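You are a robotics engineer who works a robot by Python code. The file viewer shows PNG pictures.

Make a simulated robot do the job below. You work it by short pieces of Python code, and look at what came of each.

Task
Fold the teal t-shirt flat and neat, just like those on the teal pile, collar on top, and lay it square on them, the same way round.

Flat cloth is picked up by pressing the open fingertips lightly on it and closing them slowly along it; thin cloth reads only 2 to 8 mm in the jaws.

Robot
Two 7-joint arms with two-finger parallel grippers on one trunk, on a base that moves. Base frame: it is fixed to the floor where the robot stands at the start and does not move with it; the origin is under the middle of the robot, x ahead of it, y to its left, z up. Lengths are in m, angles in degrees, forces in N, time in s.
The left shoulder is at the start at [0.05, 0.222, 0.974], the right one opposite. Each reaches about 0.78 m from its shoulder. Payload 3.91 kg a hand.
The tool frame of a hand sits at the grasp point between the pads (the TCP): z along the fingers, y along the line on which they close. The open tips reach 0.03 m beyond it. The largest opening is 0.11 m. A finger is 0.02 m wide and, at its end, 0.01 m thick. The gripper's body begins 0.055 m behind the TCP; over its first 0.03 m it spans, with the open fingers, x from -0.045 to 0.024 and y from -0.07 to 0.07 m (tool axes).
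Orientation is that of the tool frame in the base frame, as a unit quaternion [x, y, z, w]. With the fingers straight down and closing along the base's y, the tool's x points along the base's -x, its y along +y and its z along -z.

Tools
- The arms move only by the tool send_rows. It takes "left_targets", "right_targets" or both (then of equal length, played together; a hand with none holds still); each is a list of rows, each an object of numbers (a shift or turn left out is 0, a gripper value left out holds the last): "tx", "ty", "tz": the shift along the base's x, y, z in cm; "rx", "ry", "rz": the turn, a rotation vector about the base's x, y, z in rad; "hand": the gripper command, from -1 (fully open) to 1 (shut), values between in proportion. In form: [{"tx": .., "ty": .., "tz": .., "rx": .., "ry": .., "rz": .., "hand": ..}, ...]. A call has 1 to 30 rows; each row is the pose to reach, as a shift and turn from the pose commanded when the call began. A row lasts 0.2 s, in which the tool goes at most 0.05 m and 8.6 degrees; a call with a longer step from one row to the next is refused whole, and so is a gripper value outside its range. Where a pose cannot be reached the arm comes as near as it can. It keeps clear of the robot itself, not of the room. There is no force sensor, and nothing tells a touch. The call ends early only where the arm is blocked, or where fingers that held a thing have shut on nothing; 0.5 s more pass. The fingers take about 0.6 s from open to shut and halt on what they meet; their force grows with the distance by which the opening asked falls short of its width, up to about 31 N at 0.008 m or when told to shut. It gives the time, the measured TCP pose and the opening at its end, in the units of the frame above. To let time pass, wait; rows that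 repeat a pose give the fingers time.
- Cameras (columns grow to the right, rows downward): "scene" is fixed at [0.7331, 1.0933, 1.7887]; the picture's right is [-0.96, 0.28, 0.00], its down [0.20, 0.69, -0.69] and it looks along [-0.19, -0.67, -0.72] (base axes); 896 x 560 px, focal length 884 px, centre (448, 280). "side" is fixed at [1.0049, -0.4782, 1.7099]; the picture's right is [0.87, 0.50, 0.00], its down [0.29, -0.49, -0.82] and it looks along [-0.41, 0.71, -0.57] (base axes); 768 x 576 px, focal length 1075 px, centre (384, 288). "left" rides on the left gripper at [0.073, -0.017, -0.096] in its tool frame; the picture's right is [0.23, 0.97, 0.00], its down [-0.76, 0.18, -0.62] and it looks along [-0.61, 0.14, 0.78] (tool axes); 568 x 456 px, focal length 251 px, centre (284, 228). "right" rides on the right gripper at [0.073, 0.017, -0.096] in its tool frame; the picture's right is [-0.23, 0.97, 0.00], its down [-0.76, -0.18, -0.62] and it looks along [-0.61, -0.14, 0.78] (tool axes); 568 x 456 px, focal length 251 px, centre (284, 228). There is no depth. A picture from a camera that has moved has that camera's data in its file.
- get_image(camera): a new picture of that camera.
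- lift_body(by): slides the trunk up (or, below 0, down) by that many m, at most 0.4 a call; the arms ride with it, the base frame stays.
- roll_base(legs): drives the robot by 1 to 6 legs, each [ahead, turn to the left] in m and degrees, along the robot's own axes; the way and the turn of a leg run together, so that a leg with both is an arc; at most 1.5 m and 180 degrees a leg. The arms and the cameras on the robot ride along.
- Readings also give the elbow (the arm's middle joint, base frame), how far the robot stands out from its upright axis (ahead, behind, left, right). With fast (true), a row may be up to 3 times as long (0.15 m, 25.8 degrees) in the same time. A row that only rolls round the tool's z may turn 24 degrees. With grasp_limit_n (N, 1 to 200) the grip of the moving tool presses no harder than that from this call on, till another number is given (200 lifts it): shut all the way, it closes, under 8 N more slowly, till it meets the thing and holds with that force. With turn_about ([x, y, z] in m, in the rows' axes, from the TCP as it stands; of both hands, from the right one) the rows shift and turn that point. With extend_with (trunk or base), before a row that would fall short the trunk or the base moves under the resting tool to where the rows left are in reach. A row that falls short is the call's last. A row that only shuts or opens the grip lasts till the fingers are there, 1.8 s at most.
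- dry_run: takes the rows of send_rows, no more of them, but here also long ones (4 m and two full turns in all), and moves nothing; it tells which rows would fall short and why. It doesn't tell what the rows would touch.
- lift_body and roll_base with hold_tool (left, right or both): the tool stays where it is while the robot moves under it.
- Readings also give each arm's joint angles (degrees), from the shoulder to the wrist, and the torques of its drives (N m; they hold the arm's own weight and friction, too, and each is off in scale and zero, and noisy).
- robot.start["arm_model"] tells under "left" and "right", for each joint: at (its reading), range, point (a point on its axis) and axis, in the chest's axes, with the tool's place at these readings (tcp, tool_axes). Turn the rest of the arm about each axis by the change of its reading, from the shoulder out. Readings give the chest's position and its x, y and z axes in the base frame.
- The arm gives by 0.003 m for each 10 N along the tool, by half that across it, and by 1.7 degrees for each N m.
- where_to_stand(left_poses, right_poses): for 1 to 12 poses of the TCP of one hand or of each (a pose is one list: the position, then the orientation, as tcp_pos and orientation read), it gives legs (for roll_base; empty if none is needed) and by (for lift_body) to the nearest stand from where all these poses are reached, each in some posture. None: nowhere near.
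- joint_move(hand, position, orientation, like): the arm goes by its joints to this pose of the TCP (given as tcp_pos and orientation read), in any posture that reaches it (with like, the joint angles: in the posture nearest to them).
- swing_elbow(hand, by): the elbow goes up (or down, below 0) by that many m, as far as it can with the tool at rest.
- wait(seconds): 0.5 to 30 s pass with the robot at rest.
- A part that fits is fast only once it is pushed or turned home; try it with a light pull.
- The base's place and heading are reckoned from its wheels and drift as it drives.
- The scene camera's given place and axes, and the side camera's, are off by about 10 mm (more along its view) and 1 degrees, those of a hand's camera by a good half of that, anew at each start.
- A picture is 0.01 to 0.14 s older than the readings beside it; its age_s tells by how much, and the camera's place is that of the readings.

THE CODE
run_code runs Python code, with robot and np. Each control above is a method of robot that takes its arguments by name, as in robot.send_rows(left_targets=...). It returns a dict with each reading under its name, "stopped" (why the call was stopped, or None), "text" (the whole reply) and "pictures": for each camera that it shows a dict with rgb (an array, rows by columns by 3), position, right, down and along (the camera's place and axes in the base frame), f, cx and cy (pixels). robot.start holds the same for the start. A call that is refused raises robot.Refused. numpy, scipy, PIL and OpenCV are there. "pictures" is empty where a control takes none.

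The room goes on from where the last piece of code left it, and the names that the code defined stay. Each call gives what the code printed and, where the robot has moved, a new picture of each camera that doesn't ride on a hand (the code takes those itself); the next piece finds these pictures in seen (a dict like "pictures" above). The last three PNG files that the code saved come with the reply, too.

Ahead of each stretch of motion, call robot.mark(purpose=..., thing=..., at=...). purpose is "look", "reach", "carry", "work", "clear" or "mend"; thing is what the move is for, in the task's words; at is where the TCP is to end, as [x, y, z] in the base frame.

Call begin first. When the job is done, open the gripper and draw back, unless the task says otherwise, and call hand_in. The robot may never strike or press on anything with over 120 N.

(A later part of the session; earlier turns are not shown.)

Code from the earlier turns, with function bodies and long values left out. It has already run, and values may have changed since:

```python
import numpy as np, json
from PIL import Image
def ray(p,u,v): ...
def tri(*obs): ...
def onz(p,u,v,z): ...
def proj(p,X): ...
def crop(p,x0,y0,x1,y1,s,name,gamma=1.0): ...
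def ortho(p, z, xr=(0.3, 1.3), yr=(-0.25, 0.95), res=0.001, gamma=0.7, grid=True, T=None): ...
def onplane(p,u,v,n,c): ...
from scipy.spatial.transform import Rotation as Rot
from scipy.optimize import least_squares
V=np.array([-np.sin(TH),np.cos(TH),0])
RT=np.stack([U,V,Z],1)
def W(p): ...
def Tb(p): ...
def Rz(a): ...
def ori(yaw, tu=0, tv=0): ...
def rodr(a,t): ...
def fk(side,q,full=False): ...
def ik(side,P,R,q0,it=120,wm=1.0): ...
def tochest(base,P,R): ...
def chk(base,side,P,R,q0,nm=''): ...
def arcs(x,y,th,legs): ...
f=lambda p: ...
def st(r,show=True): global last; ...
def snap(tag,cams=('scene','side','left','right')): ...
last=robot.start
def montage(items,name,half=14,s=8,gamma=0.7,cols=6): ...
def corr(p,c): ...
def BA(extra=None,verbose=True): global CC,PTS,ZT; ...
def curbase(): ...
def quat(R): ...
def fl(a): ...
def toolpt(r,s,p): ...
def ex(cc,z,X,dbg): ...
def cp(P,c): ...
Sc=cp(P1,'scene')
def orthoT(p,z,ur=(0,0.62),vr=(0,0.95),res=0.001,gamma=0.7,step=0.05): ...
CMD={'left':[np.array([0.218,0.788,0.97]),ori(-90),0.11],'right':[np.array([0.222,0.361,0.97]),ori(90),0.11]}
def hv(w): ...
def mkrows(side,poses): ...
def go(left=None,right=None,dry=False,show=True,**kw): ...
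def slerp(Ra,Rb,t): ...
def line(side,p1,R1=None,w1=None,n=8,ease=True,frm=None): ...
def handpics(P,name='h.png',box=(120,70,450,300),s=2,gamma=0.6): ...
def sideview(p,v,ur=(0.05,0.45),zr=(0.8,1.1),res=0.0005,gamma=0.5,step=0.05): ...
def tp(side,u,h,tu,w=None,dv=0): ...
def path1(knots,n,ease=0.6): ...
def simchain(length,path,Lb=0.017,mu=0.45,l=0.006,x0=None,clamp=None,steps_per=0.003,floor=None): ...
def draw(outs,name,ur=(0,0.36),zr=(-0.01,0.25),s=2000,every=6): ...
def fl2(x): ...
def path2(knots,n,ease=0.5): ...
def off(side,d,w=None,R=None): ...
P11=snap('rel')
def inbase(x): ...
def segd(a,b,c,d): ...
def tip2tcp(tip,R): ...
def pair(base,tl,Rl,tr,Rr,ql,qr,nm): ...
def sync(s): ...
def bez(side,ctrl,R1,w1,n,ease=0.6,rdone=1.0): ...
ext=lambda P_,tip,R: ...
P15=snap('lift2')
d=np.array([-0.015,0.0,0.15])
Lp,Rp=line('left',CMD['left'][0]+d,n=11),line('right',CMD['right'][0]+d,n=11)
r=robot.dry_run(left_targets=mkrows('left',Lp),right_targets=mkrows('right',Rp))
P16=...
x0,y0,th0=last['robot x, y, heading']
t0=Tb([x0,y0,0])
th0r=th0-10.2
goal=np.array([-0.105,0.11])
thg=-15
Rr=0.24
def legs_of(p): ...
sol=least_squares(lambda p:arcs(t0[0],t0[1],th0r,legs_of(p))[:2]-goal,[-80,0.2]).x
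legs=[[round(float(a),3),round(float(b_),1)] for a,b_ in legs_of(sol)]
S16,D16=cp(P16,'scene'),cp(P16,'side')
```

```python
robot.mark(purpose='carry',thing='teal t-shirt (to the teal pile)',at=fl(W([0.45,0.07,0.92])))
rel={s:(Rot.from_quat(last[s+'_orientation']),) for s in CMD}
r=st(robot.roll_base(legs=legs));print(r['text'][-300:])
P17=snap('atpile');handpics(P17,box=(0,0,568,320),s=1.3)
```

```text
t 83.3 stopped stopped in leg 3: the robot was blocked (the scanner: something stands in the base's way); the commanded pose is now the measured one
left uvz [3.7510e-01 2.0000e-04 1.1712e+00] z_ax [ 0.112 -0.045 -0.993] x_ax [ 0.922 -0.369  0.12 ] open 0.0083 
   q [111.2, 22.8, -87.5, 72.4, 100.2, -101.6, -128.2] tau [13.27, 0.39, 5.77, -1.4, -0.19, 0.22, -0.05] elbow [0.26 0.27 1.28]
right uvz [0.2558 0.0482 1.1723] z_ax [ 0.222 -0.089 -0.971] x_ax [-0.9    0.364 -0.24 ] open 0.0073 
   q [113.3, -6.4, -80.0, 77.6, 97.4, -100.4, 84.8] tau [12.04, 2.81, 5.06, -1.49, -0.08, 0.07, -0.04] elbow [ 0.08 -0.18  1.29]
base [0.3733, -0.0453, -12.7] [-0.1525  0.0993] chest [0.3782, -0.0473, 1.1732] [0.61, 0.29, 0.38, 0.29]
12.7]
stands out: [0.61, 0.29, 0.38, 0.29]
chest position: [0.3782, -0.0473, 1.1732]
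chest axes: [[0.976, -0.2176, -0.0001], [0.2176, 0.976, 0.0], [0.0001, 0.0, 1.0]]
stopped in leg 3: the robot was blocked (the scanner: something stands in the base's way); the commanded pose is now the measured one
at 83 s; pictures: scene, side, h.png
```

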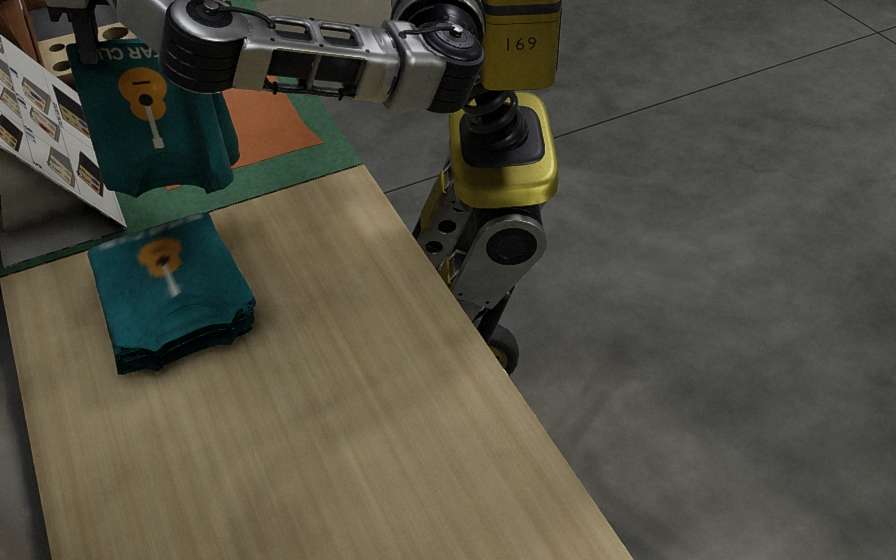

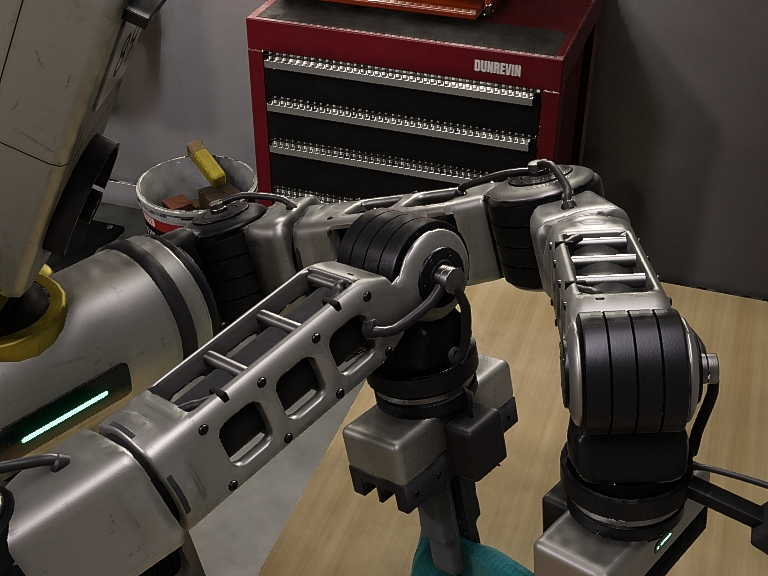

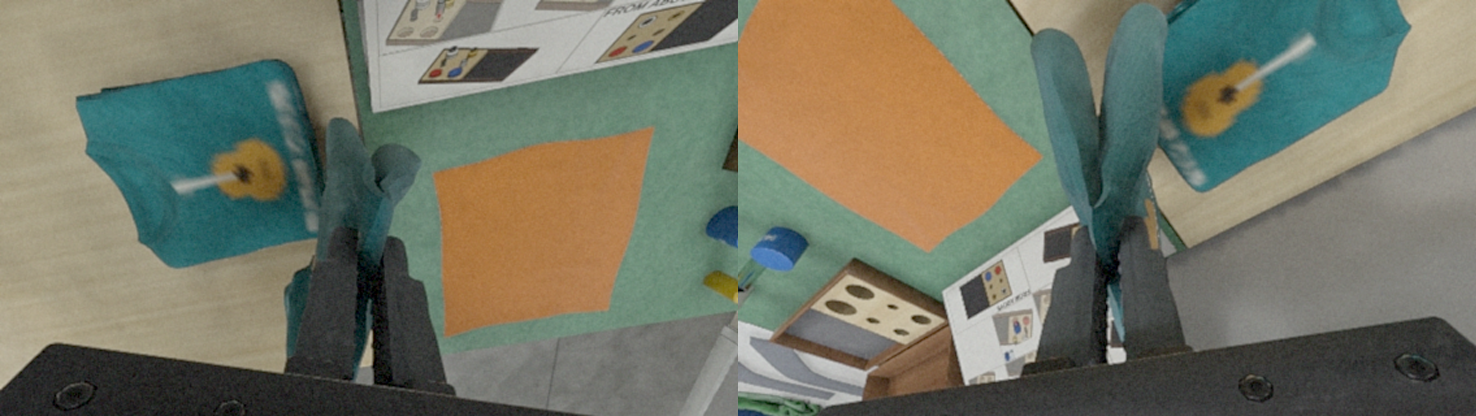

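```python
S17,L17,R17=cp(P17,'scene'),cp(P17,'left'),cp(P17,'right')
FS=dict(o1=(169.3,189),o2=(322.3,143.2),o3=(273.5,68.5),o4=(129.5,106.5),card=(126.5,227.3))
FL=dict(o1=(434.5/1.3,174/1.3),o2=(445/1.3,337/1.3),o3=(608/1.3,309/1.3),o4=(654/1.3,126/1.3),card=(372/1.3,113/1.3))
FR=dict(o1=((1043-738)/1.3,157/1.3),o4=((931-738)/1.3,251/1.3))
montage([('S'+k,P11['scene'],*v) for k,v in FS.items()]+[('L'+k,L17,*v) for k,v in FL.items()]+[('R'+k,R17,*v) for k,v in FR.items()],'m.png',half=10,s=8,cols=6)
A=[];B=[]
for F,c in ((FL,L17),(FR,R17)):
    for k in F:
        a=Tb(onz(Sc,*FS[k],0.8215));b_=Tb(onz(c,*F[k],0.8215));print(k,a,b_,(b_-a).round(4));A.append(a[:2]);B.append(b_[:2])
Image.fromarray(np.hstack([orthoT(p,0.866,(0.22,0.54),(0.0,0.38),0.0006) for p in (L17,R17)])).save('a.png')
for nm,a,c_ in (('hole',(245/1.3,176/1.3),((1229-738)/1.3,93/1.3)),('head',(175/1.3,188/1.3),((1313-738)/1.3,39/1.3)),('colF',(86/1.3,151/1.3),((1410-738)/1.3,28/1.3))):
    x,e=tri((L17,*a),(R17,*c_));print(nm,Tb(x),e)
```

```text
o1 [ 0.342  -0.0775  0.8215] [ 0.3284 -0.093   0.8215] [-0.0136 -0.0155  0.    ]
o2 [ 0.0653 -0.0822  0.8215] [ 0.0487 -0.0969  0.8215] [-0.0166 -0.0147  0.    ]
o3 [ 0.0696 -0.3532  0.8215] [ 0.0588 -0.3752  0.8215] [-0.0108 -0.022   0.    ]
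o4 [ 0.3535 -0.35    0.8215] [ 0.3407 -0.3694  0.8215] [-0.0128 -0.0194  0.    ]
card [ 0.4269 -0.0127  0.8215] [ 0.4111 -0.0222  0.8215] [-0.0158 -0.0095  0.    ]
o1 [ 0.342  -0.0775  0.8215] [ 0.334  -0.0933  0.8215] [-0.008  -0.0158  0.    ]
o4 [ 0.3535 -0.35    0.8215] [ 0.3442 -0.365   0.8215] [-0.0093 -0.015   0.    ]
hole [0.3754 0.1325 0.8795] [0.0011, 0.0011]
head [0.376  0.2127 0.8824] [0.0001, 0.0001]
colF [0.4274 0.2949 0.8719] [0.0002, 0.0002]
at 83 s; pictures: m.png, a.png
```

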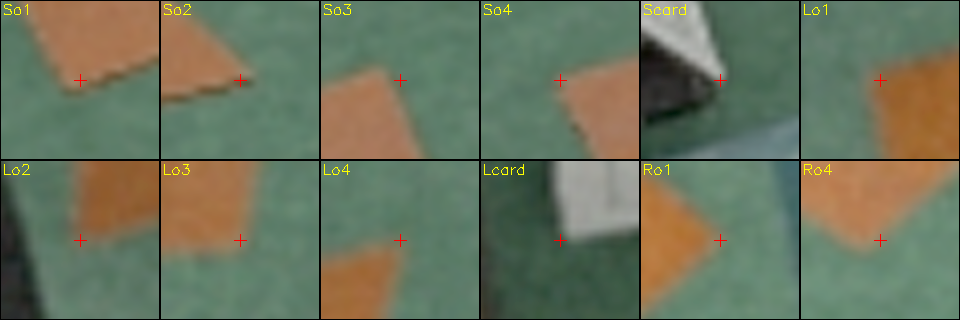

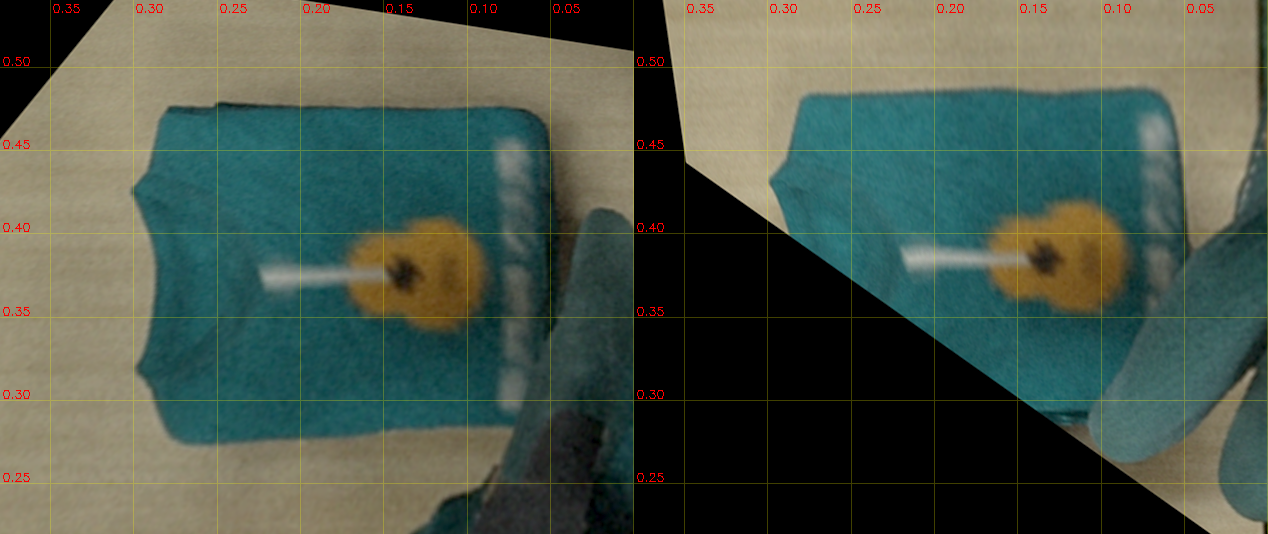

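```python
FS=dict(o1=(168,190.5),o2=(324.3,142.8),o3=(271.5,66.5),o4=(128.2,106.2),card=(126.8,227.3))
def adj(t,d): return (t[0]+d[0],t[1]+d[1])
FL2=dict(o1=adj(FL['o1'],(-1.5,-1)),o2=adj(FL['o2'],(-1,0.3)),o3=adj(FL['o3'],(0.8,1.7)),o4=adj(FL['o4'],(0.3,-0.3)),card=adj(FL['card'],(0.3,-0.3)))
FR2=dict(o1=adj(FR['o1'],(-0.7,-0.3)),o4=adj(FR['o4'],(-1.8,1.8)))
A=[];B=[]
for F,c in ((FL2,L17),(FR2,R17)):
    for k in F: A.append(Tb(onz(Sc,*FS[k],0.8215))[:2]);B.append(Tb(onz(c,*F[k],0.8215))[:2])
A=np.array(A);B=np.array(B);print((B-A).round(4))
Image.fromarray(np.hstack([orthoT(p,0.821,(0.0,0.62),(-0.1,0.35),0.001) for p in (Sc,L17,R17)])).save('a.png')
sync('left');sync('right');b=curbase();print(b)
ql,qr=last['left_joint angles'],last['right_joint angles']
for base in (b,(b[0],b[1],-17,b[3])):
    print(base)
    q1,q2=pair(base,[0.439,0.295,1.12],ori(-180,12,52),[0.315,0.292,1.12],ori(0,19,52),ql,qr,'start')
    q1,q2=pair(base,[0.443,0.08,0.89],ori(-180,12,38),[0.319,0.077,0.89],ori(0,19,38),q1,q2,'end')
```

```text
[[-0.0143 -0.0161]
 [-0.0134 -0.0129]
 [-0.0173 -0.0162]
 [-0.0146 -0.0175]
 [-0.0151 -0.0103]
 [-0.012  -0.0194]
 [-0.0106 -0.021 ]]
(np.float64(-0.1481), np.float64(0.0964), np.float64(-22.768582627797205), 1.1732)
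(np.float64(-0.1481), np.float64(0.0964), np.float64(-22.768582627797205), 1.1732)
start   left  err 0.0000 q [ 135.   31. -146.   89.   91. -104. -129.] margin 1.0 elbow [0.22 0.34 1.35]
start   right err 0.0000 q [105. -19. -91.  68. 108. -35.  72.] margin 4.0 elbow [ 0.1  -0.12  1.24]
    wrist-wrist 0.150 Lfore-Rwrist 0.120 Lfore-Rhand 0.104 Rfore-Lhand 0.150 fore-fore 0.120
end     left  err 0.0000 q [  90.    6. -119.   52.   83.  -97. -116.] margin 18.0 elbow [0.26 0.18 1.16]
end     right err 0.0000 q [ 61.   9. -75.  85.  70. -55.  52.] margin 32.0 elbow [ 0.04 -0.25  1.03]
    wrist-wrist 0.150 Lfore-Rwrist 0.134 Lfore-Rhand 0.125 Rfore-Lhand 0.150 fore-fore 0.134
(np.float64(-0.1481), np.float64(0.0964), -17, 1.1732)
start   left  err 0.0000 q [ 131.   23. -142.   82.   93. -102. -132.] margin 5.0 elbow [0.21 0.33 1.34]
start   right err 0.0000 q [102. -12. -89.  75.  97. -38.  82.] margin 11.0 elbow [ 0.13 -0.14  1.23]
    wrist-wrist 0.150 Lfore-Rwrist 0.115 Lfore-Rhand 0.099 Rfore-Lhand 0.150 fore-fore 0.115
end     left  err 0.0000 q [  87.   -4. -117.   39.   80.  -97. -123.] margin 18.0 elbow [0.23 0.17 1.15]
end     right err 0.0000 q [ 59.  16. -73.  92.  67. -56.  57.] margin 39.0 elbow [ 0.06 -0.27  1.03]
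    wrist-wrist 0.150 Lfore-Rwrist 0.124 Lfore-Rhand 0.115 Rfore-Lhand 0.150 fore-fore 0.124
at 83 s; pictures: a.png
```

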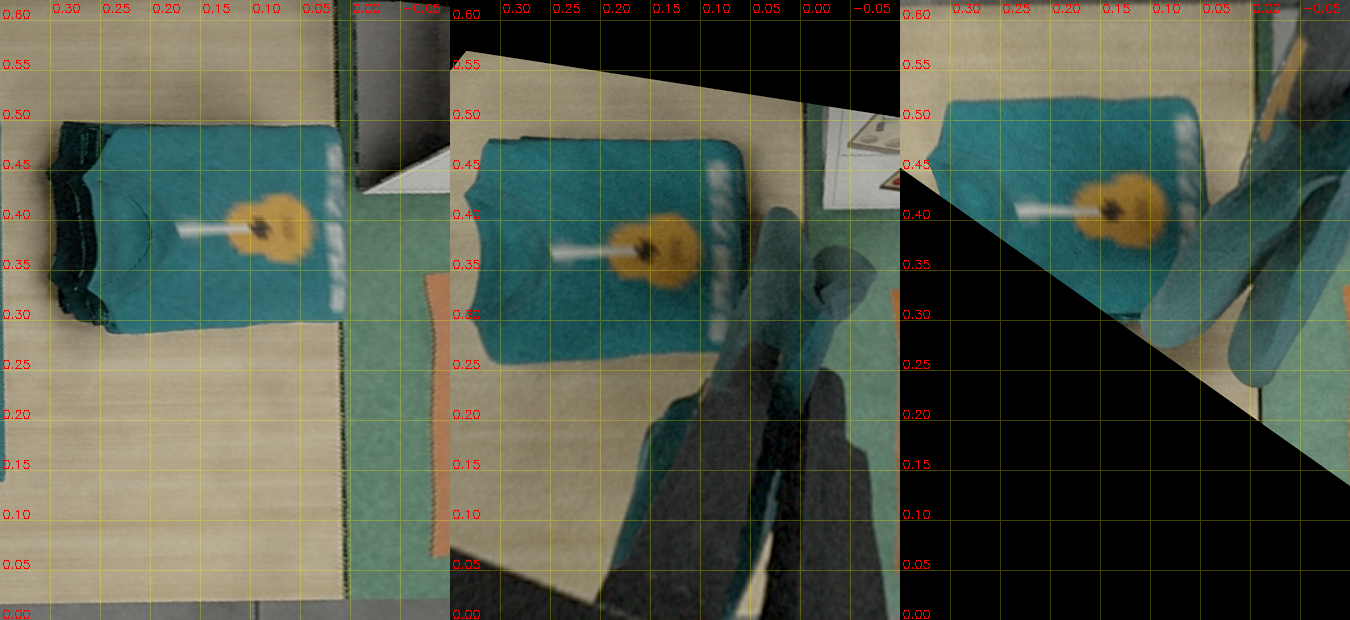

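```python
DRIFT=RT@np.array([-0.014,-0.016,0])
def cp(P,c):
    q=corr(P[c],CC[c])
    if c in ('scene','side'): q['position']=q['position']+DRIFT
    return q
HS=0.0623
def ppose(u,v,z,hd,tilt,lean,w=None):
    e=np.array([np.cos(np.radians(hd)),np.sin(np.radians(hd)),0]);c=np.array([u,v,z])
    Rl=Rz(hd)@ori(-180,7+lean,tilt);Rr_=Rz(hd)@ori(0,14+lean,tilt)
    return (tip2tcp(c+HS*e,Rl),Rl,w),(tip2tcp(c-HS*e,Rr_),Rr_,w)
def ppath(knots,n,ease=0.5,wrot=0.002):
    from scipy.interpolate import PchipInterpolator
    K=np.array(knots,float);dd=np.diff(K,axis=0);d=np.r_[0,np.cumsum(np.sqrt((dd[:,:3]**2).sum(1)+(wrot**2)*(dd[:,3:]**2).sum(1)))];d/=d[-1]
    f=PchipInterpolator(d,K);t=np.arange(1,n+1)/n;t=(1-ease)*t+ease*(3*t*t-2*t**3)
    Q=[ppose(*q) for q in f(t)];return [q[0] for q in Q],[q[1] for q in Q]
tl=CMD['left'][0]+0.03*CMD['left'][1][:,2];tr=CMD['right'][0]+0.03*CMD['right'][1][:,2]
c0=(tl+tr)/2;hd0=np.degrees(np.arctan2(*(tl-tr)[[1,0]]));print(c0,hd0,np.linalg.norm(tl-tr))
K0=(*c0,hd0,0,0)
def cardclear(p,R):
    pts=[(x,y,z,0) for x in (-0.02,0.024) for y in np.linspace(-0.07,0.07,5) for z in (-0.055,-0.085,-0.1)]+[(0.073,-0.017,-0.096,0.025),(0.05,-0.017,-0.12,0.015)]+[(0,0,z,0.05) for z in (-0.11,-0.14,-0.17)]+[(0,0,-0.19,0.065)]
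    s,vv=np.meshgrid(np.linspace(0,0.4,81),np.linspace(-0.024,-0.3,60));C=np.stack([0.411+s*np.cos(np.radians(58)),vv,0.82+s*np.sin(np.radians(58))],-1).reshape(-1,3)
    d=[np.linalg.norm(C-(p+R@np.array(q[:3])),axis=1).min()-q[3] for q in pts];k=int(np.argmin(d));return round(d[k],3),pts[k]
for tilt in (30,40,45):
    for lean in (0,5,10):
        a,_=ppose(0.381,0.078,0.895,1.3,tilt,lean);print(tilt,lean,cardclear(a[0],a[1]),cardclear(a[0]-0.03*a[1][:,2],a[1])[0])
for vs,ts in ((0.29,45),(0.295,52),(0.305,55)):
    La,Ra=ppath([K0,(0.36,0.16,1.142,-8,25,2),(0.376,vs,1.13,1.3,ts,5)],12)
    Lb,Rb_=ppath([(0.376,vs,1.13,1.3,ts,5),(0.376,vs,1.085,1.3,ts,5),(0.381,0.078,0.895,1.3,42,7)],12)
    print(vs,ts);go(La+Lb,Ra+Rb_,dry=True)
```

```text
[0.32046351 0.02219679 1.1422958 ] -21.917613355198657 0.12503194799983136
30 0 (np.float64(0.021), (0.024, np.float64(0.07), -0.055, 0)) 0.034
30 5 (np.float64(0.027), (0.024, np.float64(0.07), -0.055, 0)) 0.044
30 10 (np.float64(0.034), (0.024, np.float64(0.07), -0.055, 0)) 0.054
40 0 (np.float64(0.011), (0.024, np.float64(0.07), -0.055, 0)) 0.015
40 5 (np.float64(0.017), (0.024, np.float64(0.07), -0.055, 0)) 0.027
40 10 (np.float64(0.024), (0.024, np.float64(0.07), -0.055, 0)) 0.04
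45 0 (np.float64(0.004), (0.073, -0.017, -0.096, 0.025)) 0.008
45 5 (np.float64(0.011), (0.073, -0.017, -0.096, 0.025)) 0.022
45 10 (np.float64(0.019), (0.024, np.float64(0.07), -0.055, 0)) 0.035
0.29 45
every row is in reach
0.295 52
every row is in reach
0.305 55
every row is in reach
at 84 s; pictures: scene, side
```

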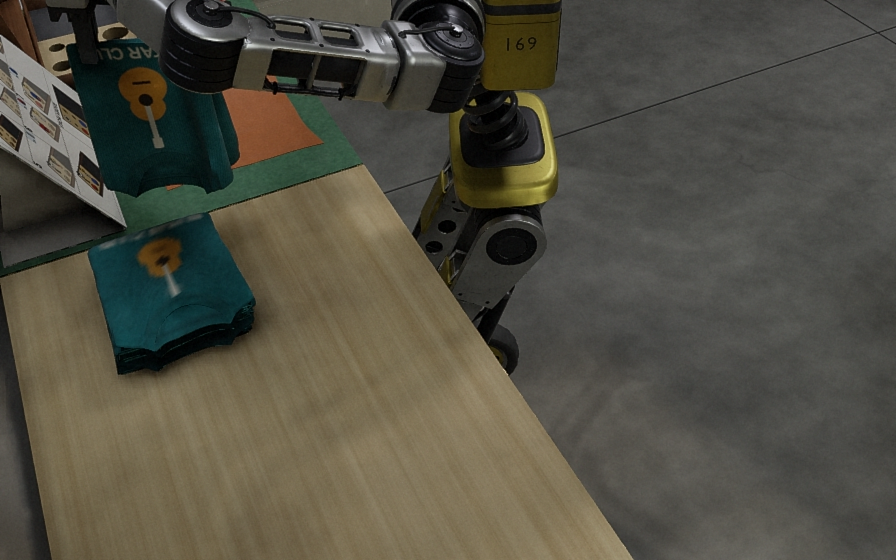

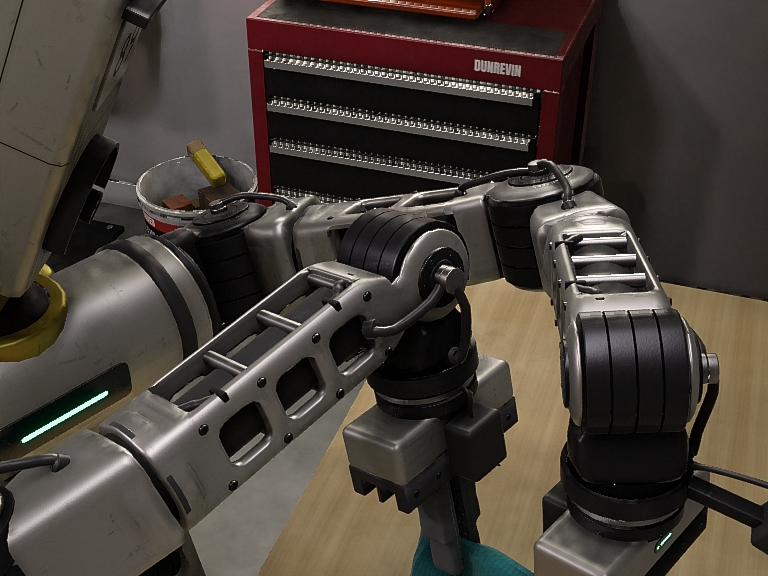

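```python
robot.mark(purpose='carry',thing='teal t-shirt (lay it on the teal pile)',at=fl(W(ppose(0.381,0.078,0.895,1.3,40,5)[0][0])))
K1=(0.376,0.283,1.128,1.3,44,3)
La,Ra=ppath([K0,(0.36,0.16,1.142,-8,22,1),K1],18,0.7)
go(La,Ra)
P18=snap('over');handpics(P18,box=(0,0,568,320),s=1.3)
crop(P18['scene'],40,60,340,400,3,'a.png',0.5)
```

```text
t 87.7 stopped None
left uvz [0.4333 0.264  1.1493] z_ax [ 0.157  0.689 -0.708] x_ax [ 0.987 -0.095  0.126] open 0.0079 
   q [127.8, 38.8, -127.7, 85.4, 86.5, -113.0, -129.6] tau [12.06, -2.27, 5.07, -2.11, -0.6, -0.38, 0.0] elbow [0.23 0.37 1.31]
right uvz [0.3051 0.2612 1.1482] z_ax [ 0.28   0.67  -0.688] x_ax [-0.96   0.182 -0.214] open 0.0069 
   q [93.8, -23.6, -71.9, 62.2, 89.1, -59.8, 67.9] tau [11.85, 0.26, 5.23, 1.18, 0.19, 0.91, 0.0] elbow [ 0.11 -0.1   1.2 ]
base [0.3733, -0.0453, -12.7] [-0.1525  0.0993] chest [0.3781, -0.0472, 1.176] [0.58, 0.29, 0.47, 0.29]
left meas-cmd mm [-0.2  0.2  0. ]
right meas-cmd mm [-0.3 -0.3 -0.4]
at 88 s; pictures: scene, side, h.png, a.png
```

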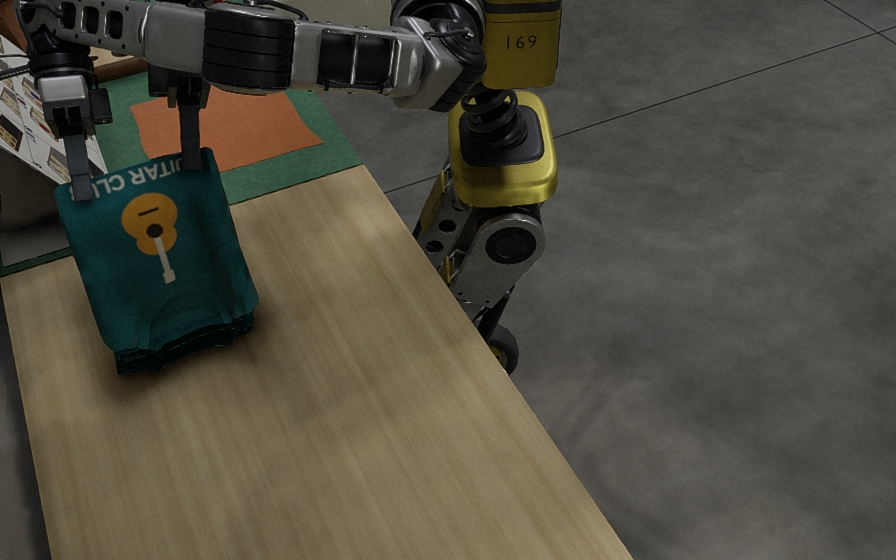

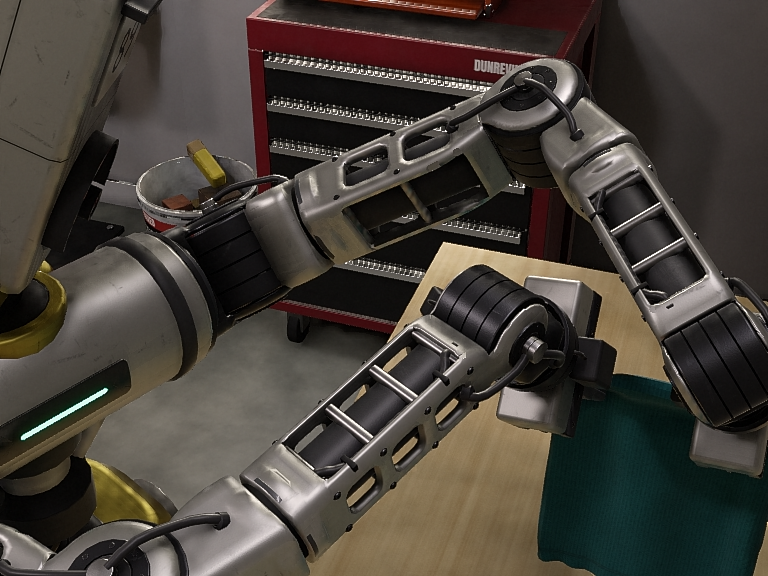

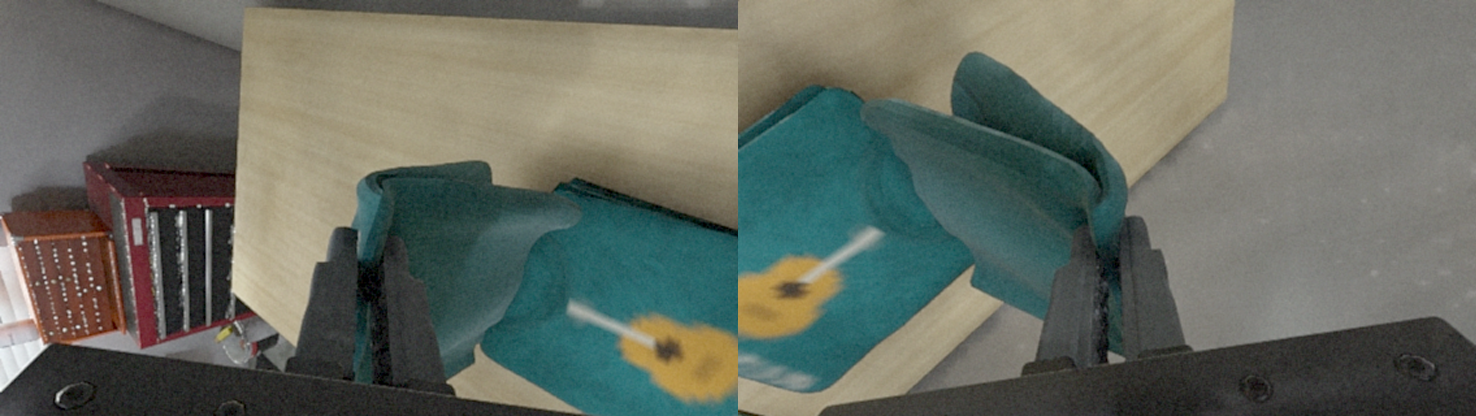

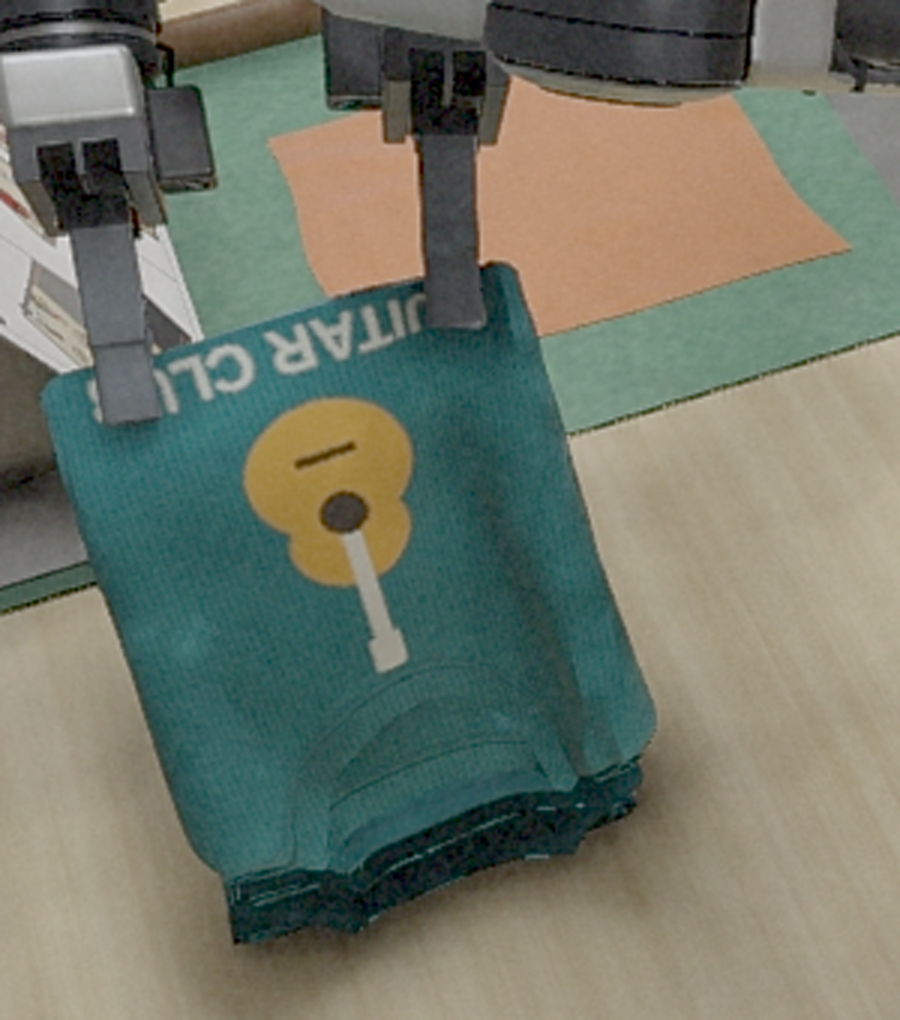

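```python
S18,D18,L18,R18=[cp(P18,c) for c in ('scene','side','left','right')]
crop(L18,250,100,520,320,4,'a.png',0.5);crop(R18,40,20,320,280,4,'b.png',0.5)
for nm,obs in dict(hemF=[(L18,580/1.3,215/1.3),(R18,234/1.3,284/1.3)],hemN=[(R18,124/1.3,114/1.3),(D18,539,558)],shN=[(R18,232/1.3,55/1.3),(S18,258,307)],shF=[(L18,488/1.3,163/1.3),(S18,108,347)],hole=[(L18,668/1.3,350/1.3),(R18,54/1.3,290/1.3)],head=[(L18,569/1.3,309/1.3),(R18,141/1.3,233/1.3)]).items():
    x,e=tri(*obs);print(nm,Tb(x),e)
Image.fromarray(np.hstack([orthoT(p,0.876,(0.22,0.54),(0.0,0.38),0.0006) for p in (L18,R18)])).save('c.png')
```

```text
hemF [0.4581 0.2417 0.9186] [0.0002, 0.0002]
hemN [0.2877 0.2612 0.9186] [0.0017, 0.0017]
shN [0.2859 0.3439 0.9376] [0.0005, 0.0005]
shF [0.4757 0.3237 0.9349] [0.0006, 0.0006]
hole [0.3771 0.1351 0.8768] [0.0006, 0.0006]
head [0.375  0.2141 0.8867] [0.0, 0.0]
at 88 s; pictures: a.png, b.png, c.png
```

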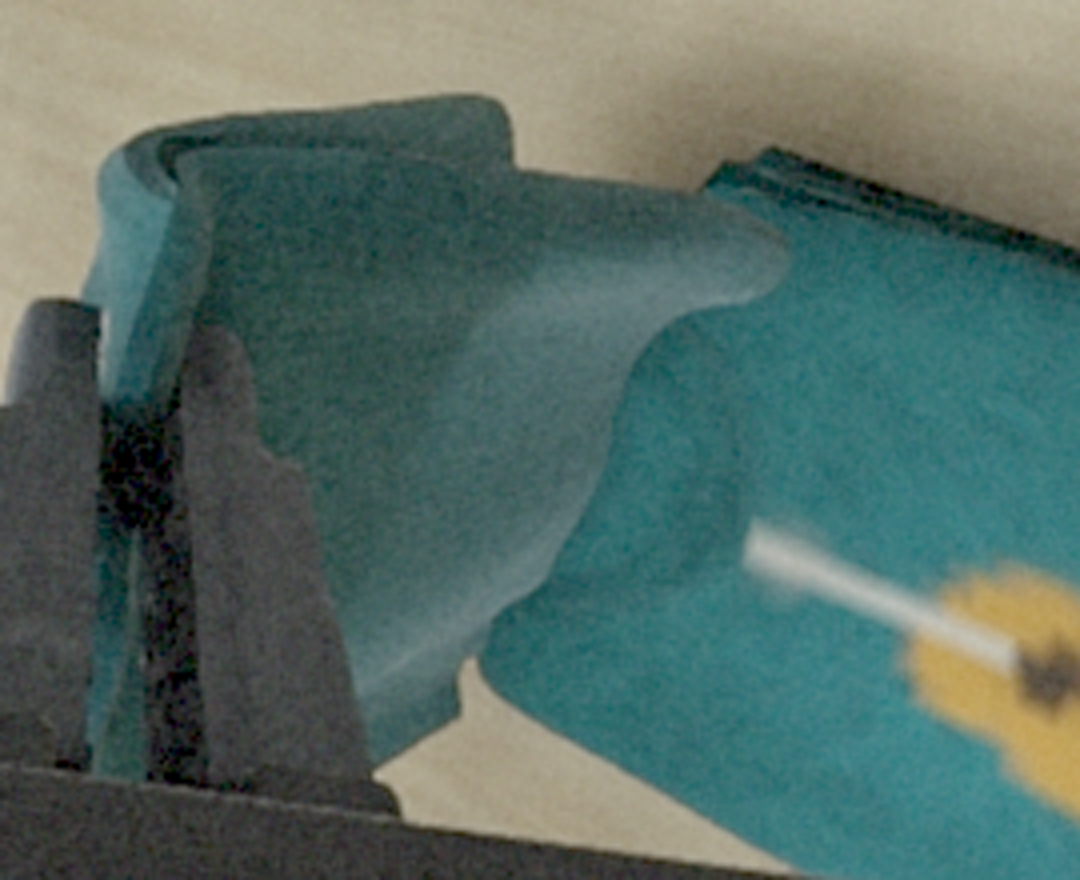

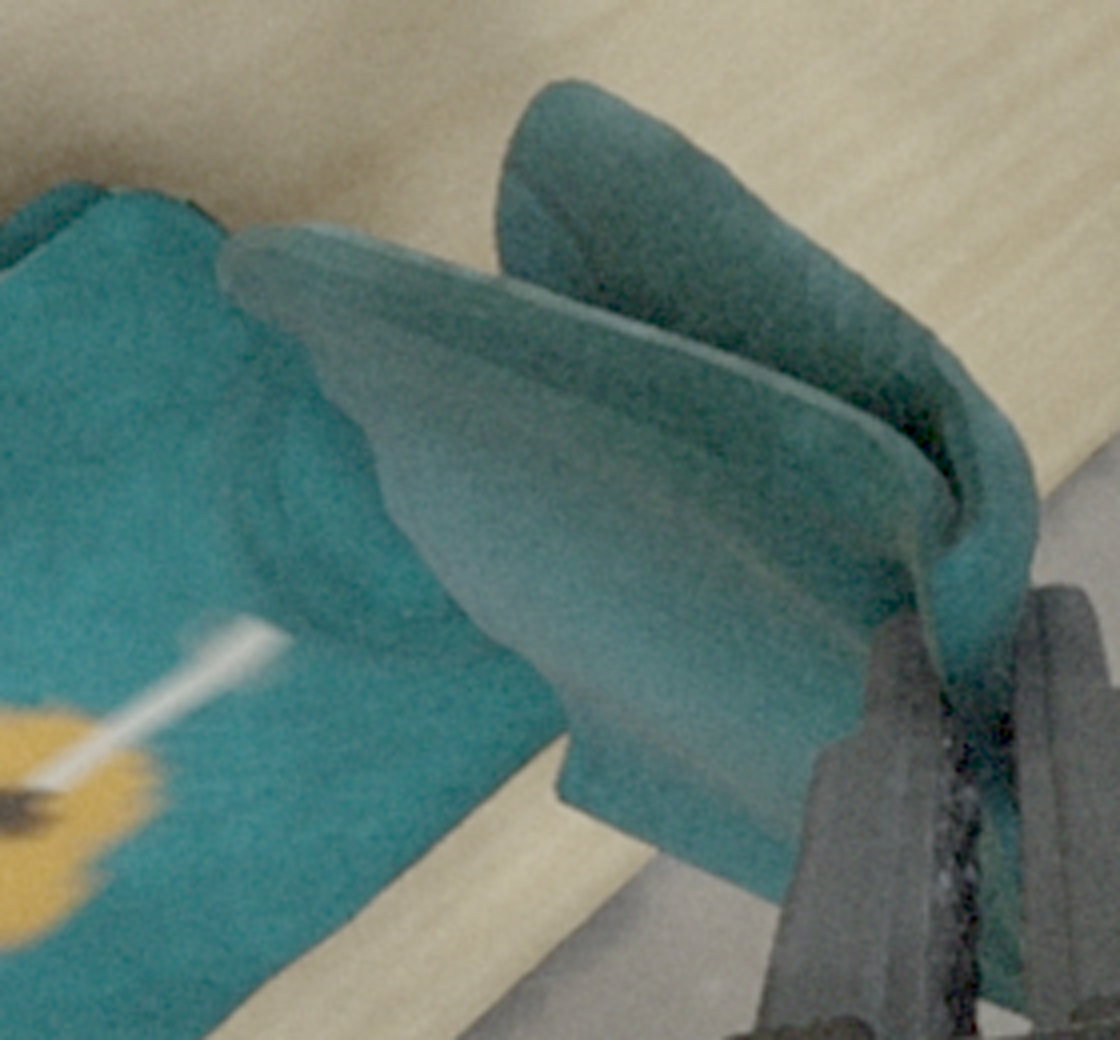

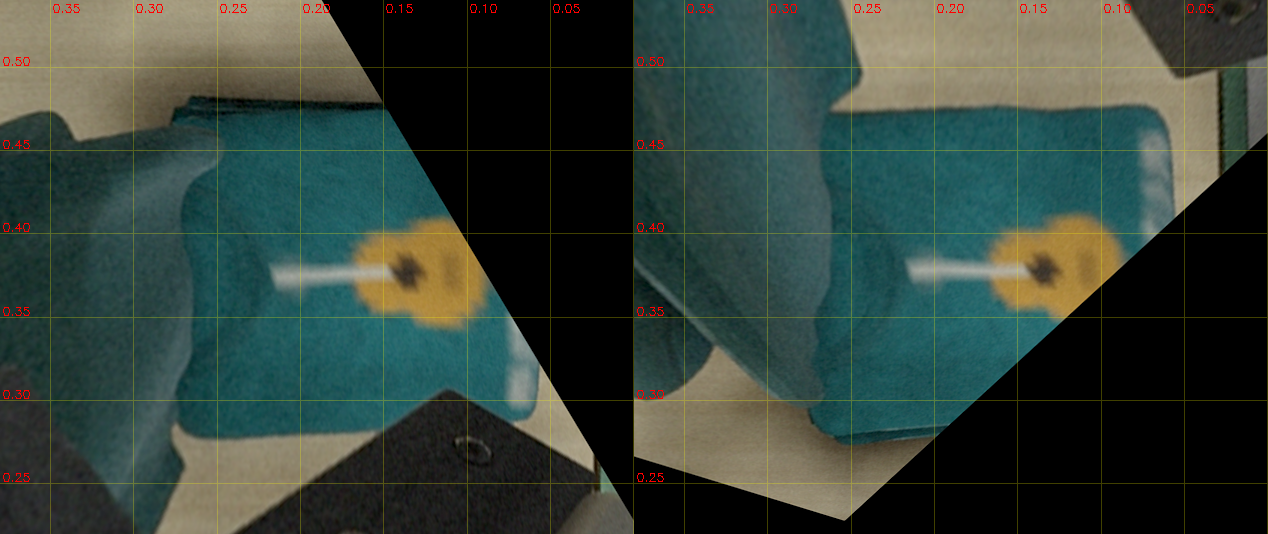

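```python
for vs,ts,zs,ln in ((0.315,56,1.10,5),(0.325,62,1.10,5),(0.335,68,1.10,5),(0.33,60,1.10,10),(0.33,64,1.095,8)):
    La,Ra=ppath([K1,(0.377,vs,zs,1.3,ts,ln),(0.377,vs,zs-0.035,1.3,ts,ln)],6)
    Lb,Rb_=ppath([(0.377,vs,zs-0.035,1.3,ts,ln),(0.381,0.078,0.895,1.3,42,7)],12)
    print(vs,ts,zs,ln);go(La+Lb,Ra+Rb_,dry=True)
```

```text
0.315 56 1.1 5
every row is in reach
0.325 62 1.1 5
every row is in reach
0.335 68 1.1 5
every row is in reach
0.33 60 1.1 10
every row is in reach
0.33 64 1.095 8
every row is in reach
at 89 s; pictures: scene, side
```

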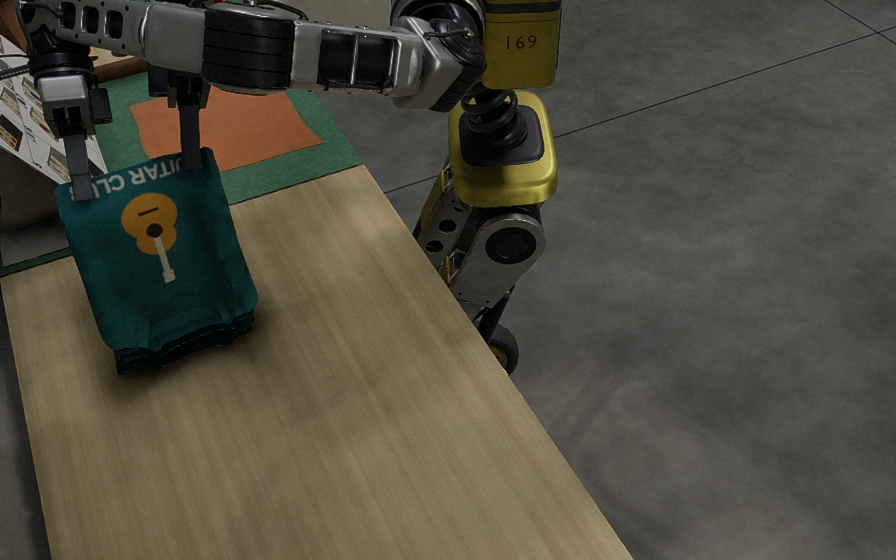

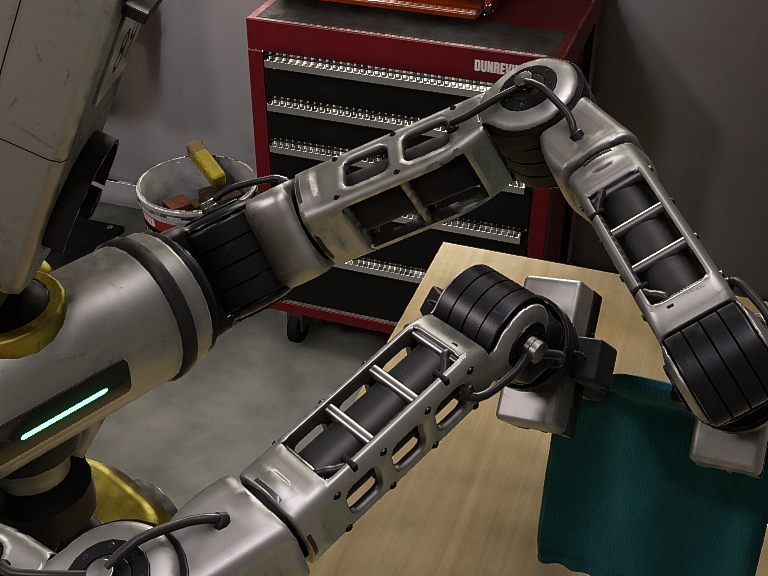

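```python
K2=(0.378,0.332,1.092,1.3,60,5)
La,Ra=ppath([K1,(0.3775,0.318,1.118,1.3,55,4.5),K2],8,0.7)
r=robot.dry_run(left_targets=mkrows('left',La),right_targets=mkrows('right',Ra));print(r['text'])
if 'every row' in r['text']:
    go(La,Ra)
    P19=snap('hook');L19,R19=cp(P19,'left'),cp(P19,'right')
    crop(L19,250,80,560,320,3.5,'a.png',0.5);crop(R19,20,20,320,280,3.5,'b.png',0.5);crop(P19['scene'],40,130,340,430,3,'c.png',0.5)
```

```text
every row is in reach
t 90.8 stopped None
left uvz [0.4351 0.3083 1.107 ] z_ax [ 0.19   0.852 -0.489] x_ax [ 0.982 -0.159  0.105] open 0.0079 
   q [124.9, 39.5, -137.3, 91.5, 76.0, -113.7, -128.2] tau [11.81, -2.54, 4.6, -1.76, -0.65, -0.54, -0.01] elbow [0.24 0.37 1.3 ]
right uvz [0.3069 0.306  1.1054] z_ax [ 0.307  0.826 -0.473] x_ax [-0.952  0.26  -0.164] open 0.0069 
   q [90.6, -23.6, -86.0, 64.3, 96.4, -32.1, 70.8] tau [11.98, -0.18, 5.85, 0.75, 0.19, 0.92, 0.0] elbow [ 0.11 -0.1   1.18]
base [0.3734, -0.0452, -12.7] [-0.1524  0.0994] chest [0.3783, -0.0471, 1.173] [0.57, 0.29, 0.48, 0.29]
left meas-cmd mm [0.5 0.4 0.3]
right meas-cmd mm [ 0.4  0.2 -0.8]
at 91 s; pictures: scene, side, a.png, b.png, c.png
```

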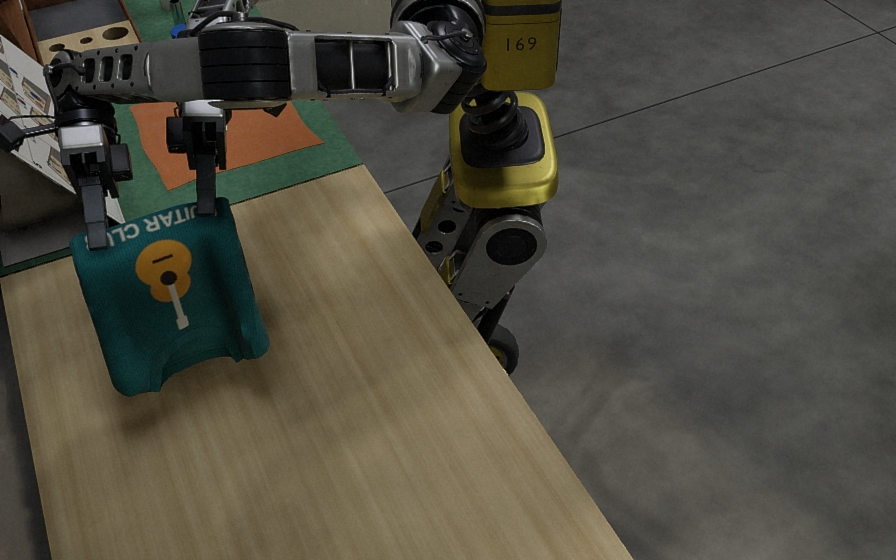

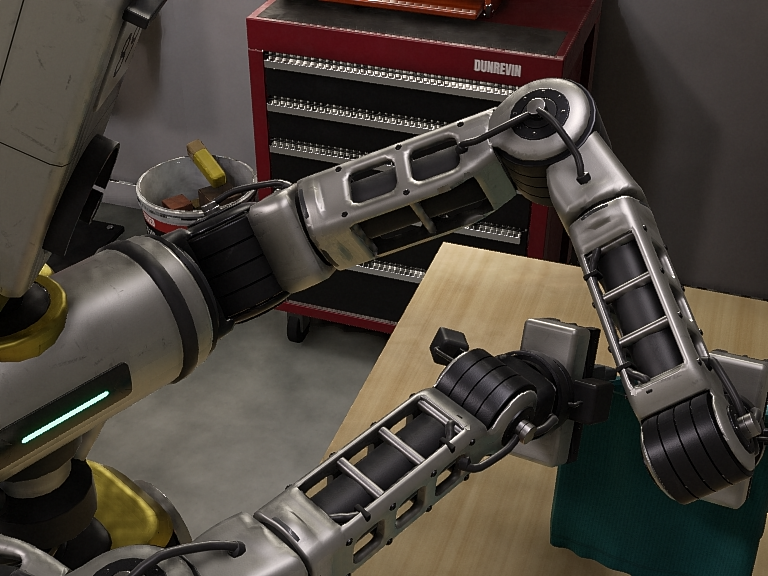

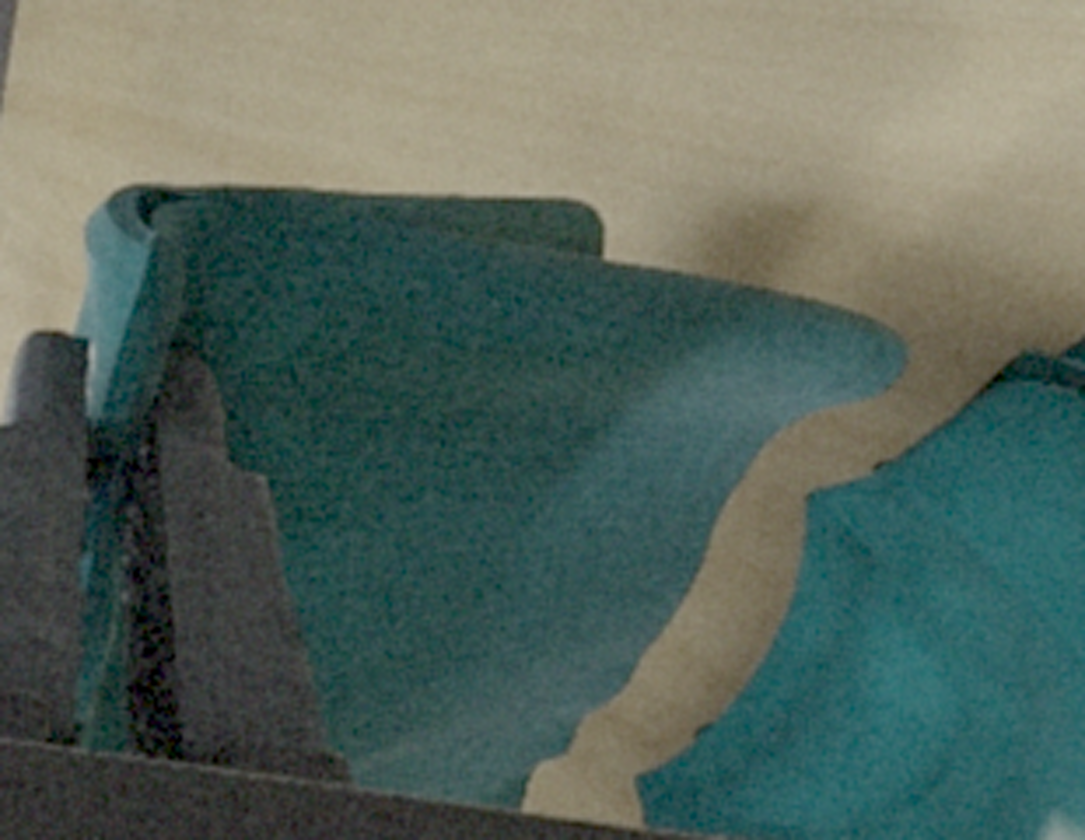

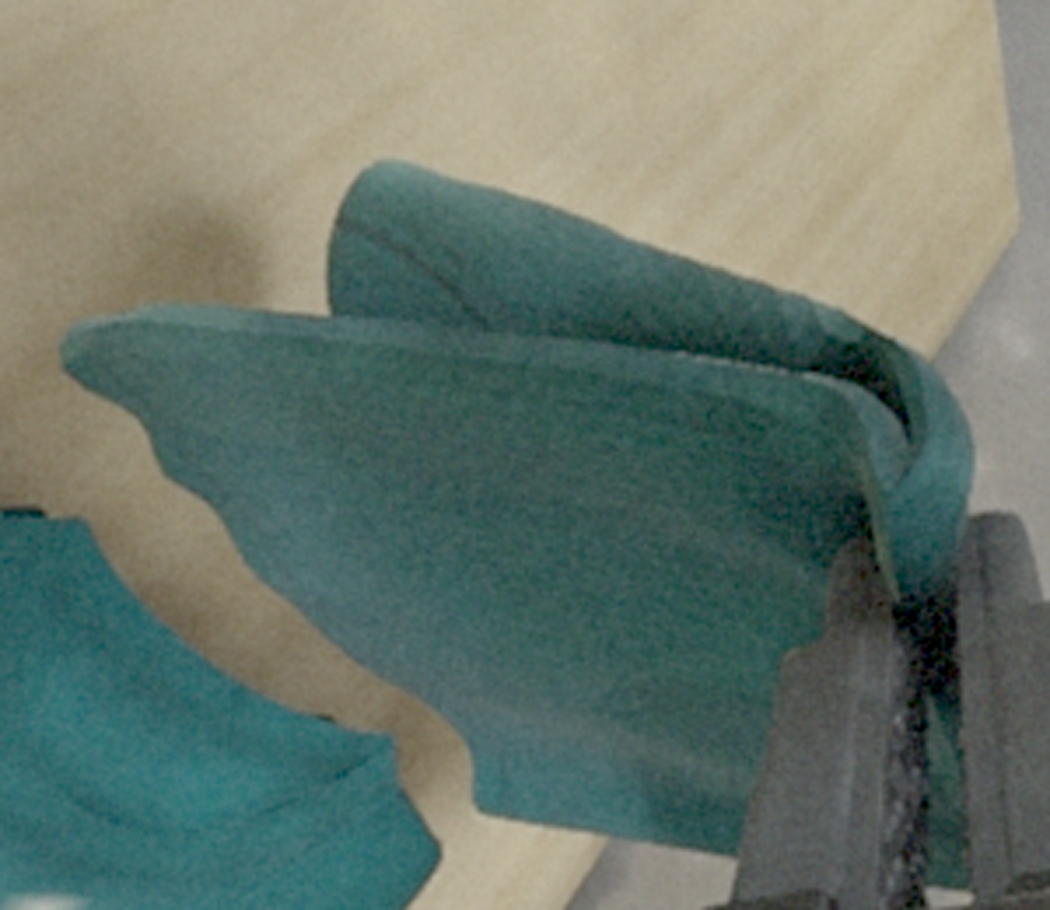

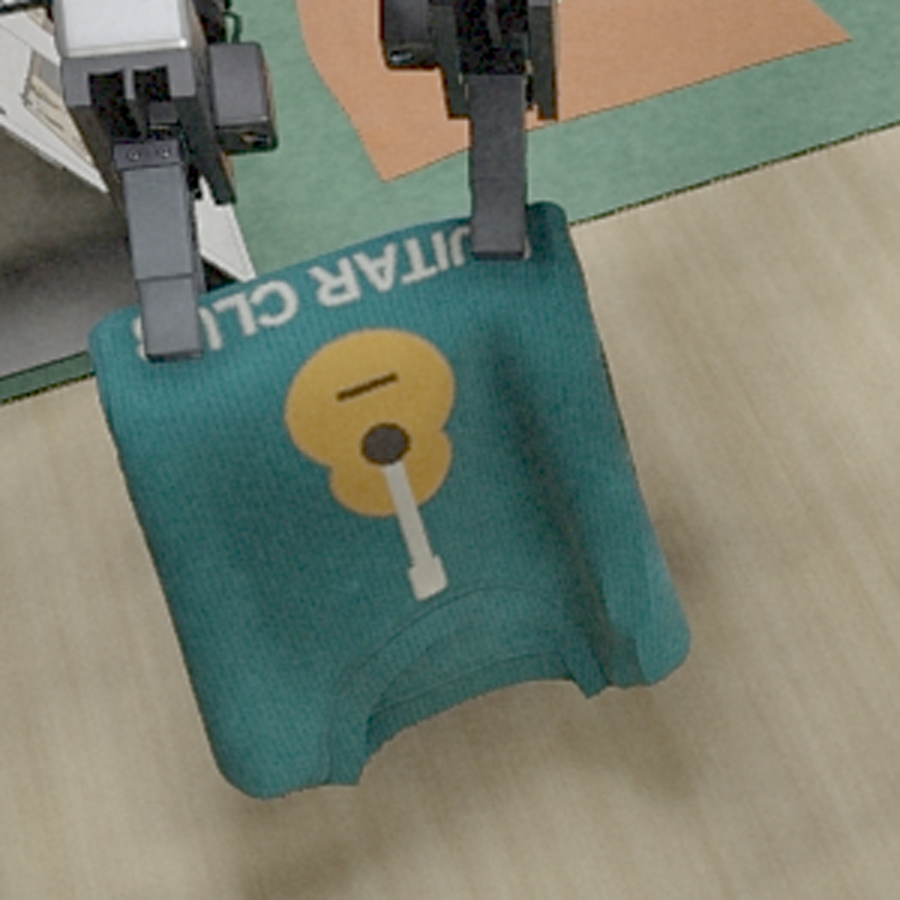

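```python
K3=(0.380,0.128,0.952,1.3,47,6)
La,Ra=ppath([K2,(0.378,0.322,1.058,1.3,59,5),(0.378,0.265,1.048,1.3,56,5),(0.379,0.195,1.015,1.3,52,5.5),K3],20,0.5,wrot=0.0005)
r=robot.dry_run(left_targets=mkrows('left',La),right_targets=mkrows('right',Ra));print(r['text'])
def pileviews(P,z=0.895):
    crop(P['scene'],40,130,340,430,3,'c.png',0.5)
    handpics(P,box=(60,20,520,320),s=1.6,gamma=0.5)
if 'every row' in r['text']:
    go(La,Ra)
    P20=snap('mid');pileviews(P20)
```

```text
every row is in reach
t 97.3 stopped None
left uvz [0.4355 0.1078 0.9723] z_ax [ 0.21   0.72  -0.662] x_ax [ 0.977 -0.141  0.157] open 0.0079 
   q [98.1, 11.5, -123.6, 62.4, 83.6, -105.1, -115.5] tau [14.47, 0.27, 4.06, -1.99, -0.57, -0.41, 0.02] elbow [0.27 0.21 1.21]
right uvz [0.3077 0.1051 0.9705] z_ax [ 0.324  0.699 -0.637] x_ax [-0.946  0.225 -0.235] open 0.0069 
   q [81.9, 7.2, -96.1, 86.8, 92.8, -32.8, 58.7] tau [13.54, -0.87, 6.03, 0.94, 0.24, 0.82, -0.01] elbow [ 0.08 -0.26  1.13]
base [0.3733, -0.0453, -12.7] [-0.1525  0.0993] chest [0.3782, -0.0473, 1.1758] [0.64, 0.29, 0.34, 0.3]
left meas-cmd mm [-0.5 -0.1  0.4]
right meas-cmd mm [-0.2 -0.6 -0.7]
at 97 s; pictures: scene, side, c.png, h.png
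```

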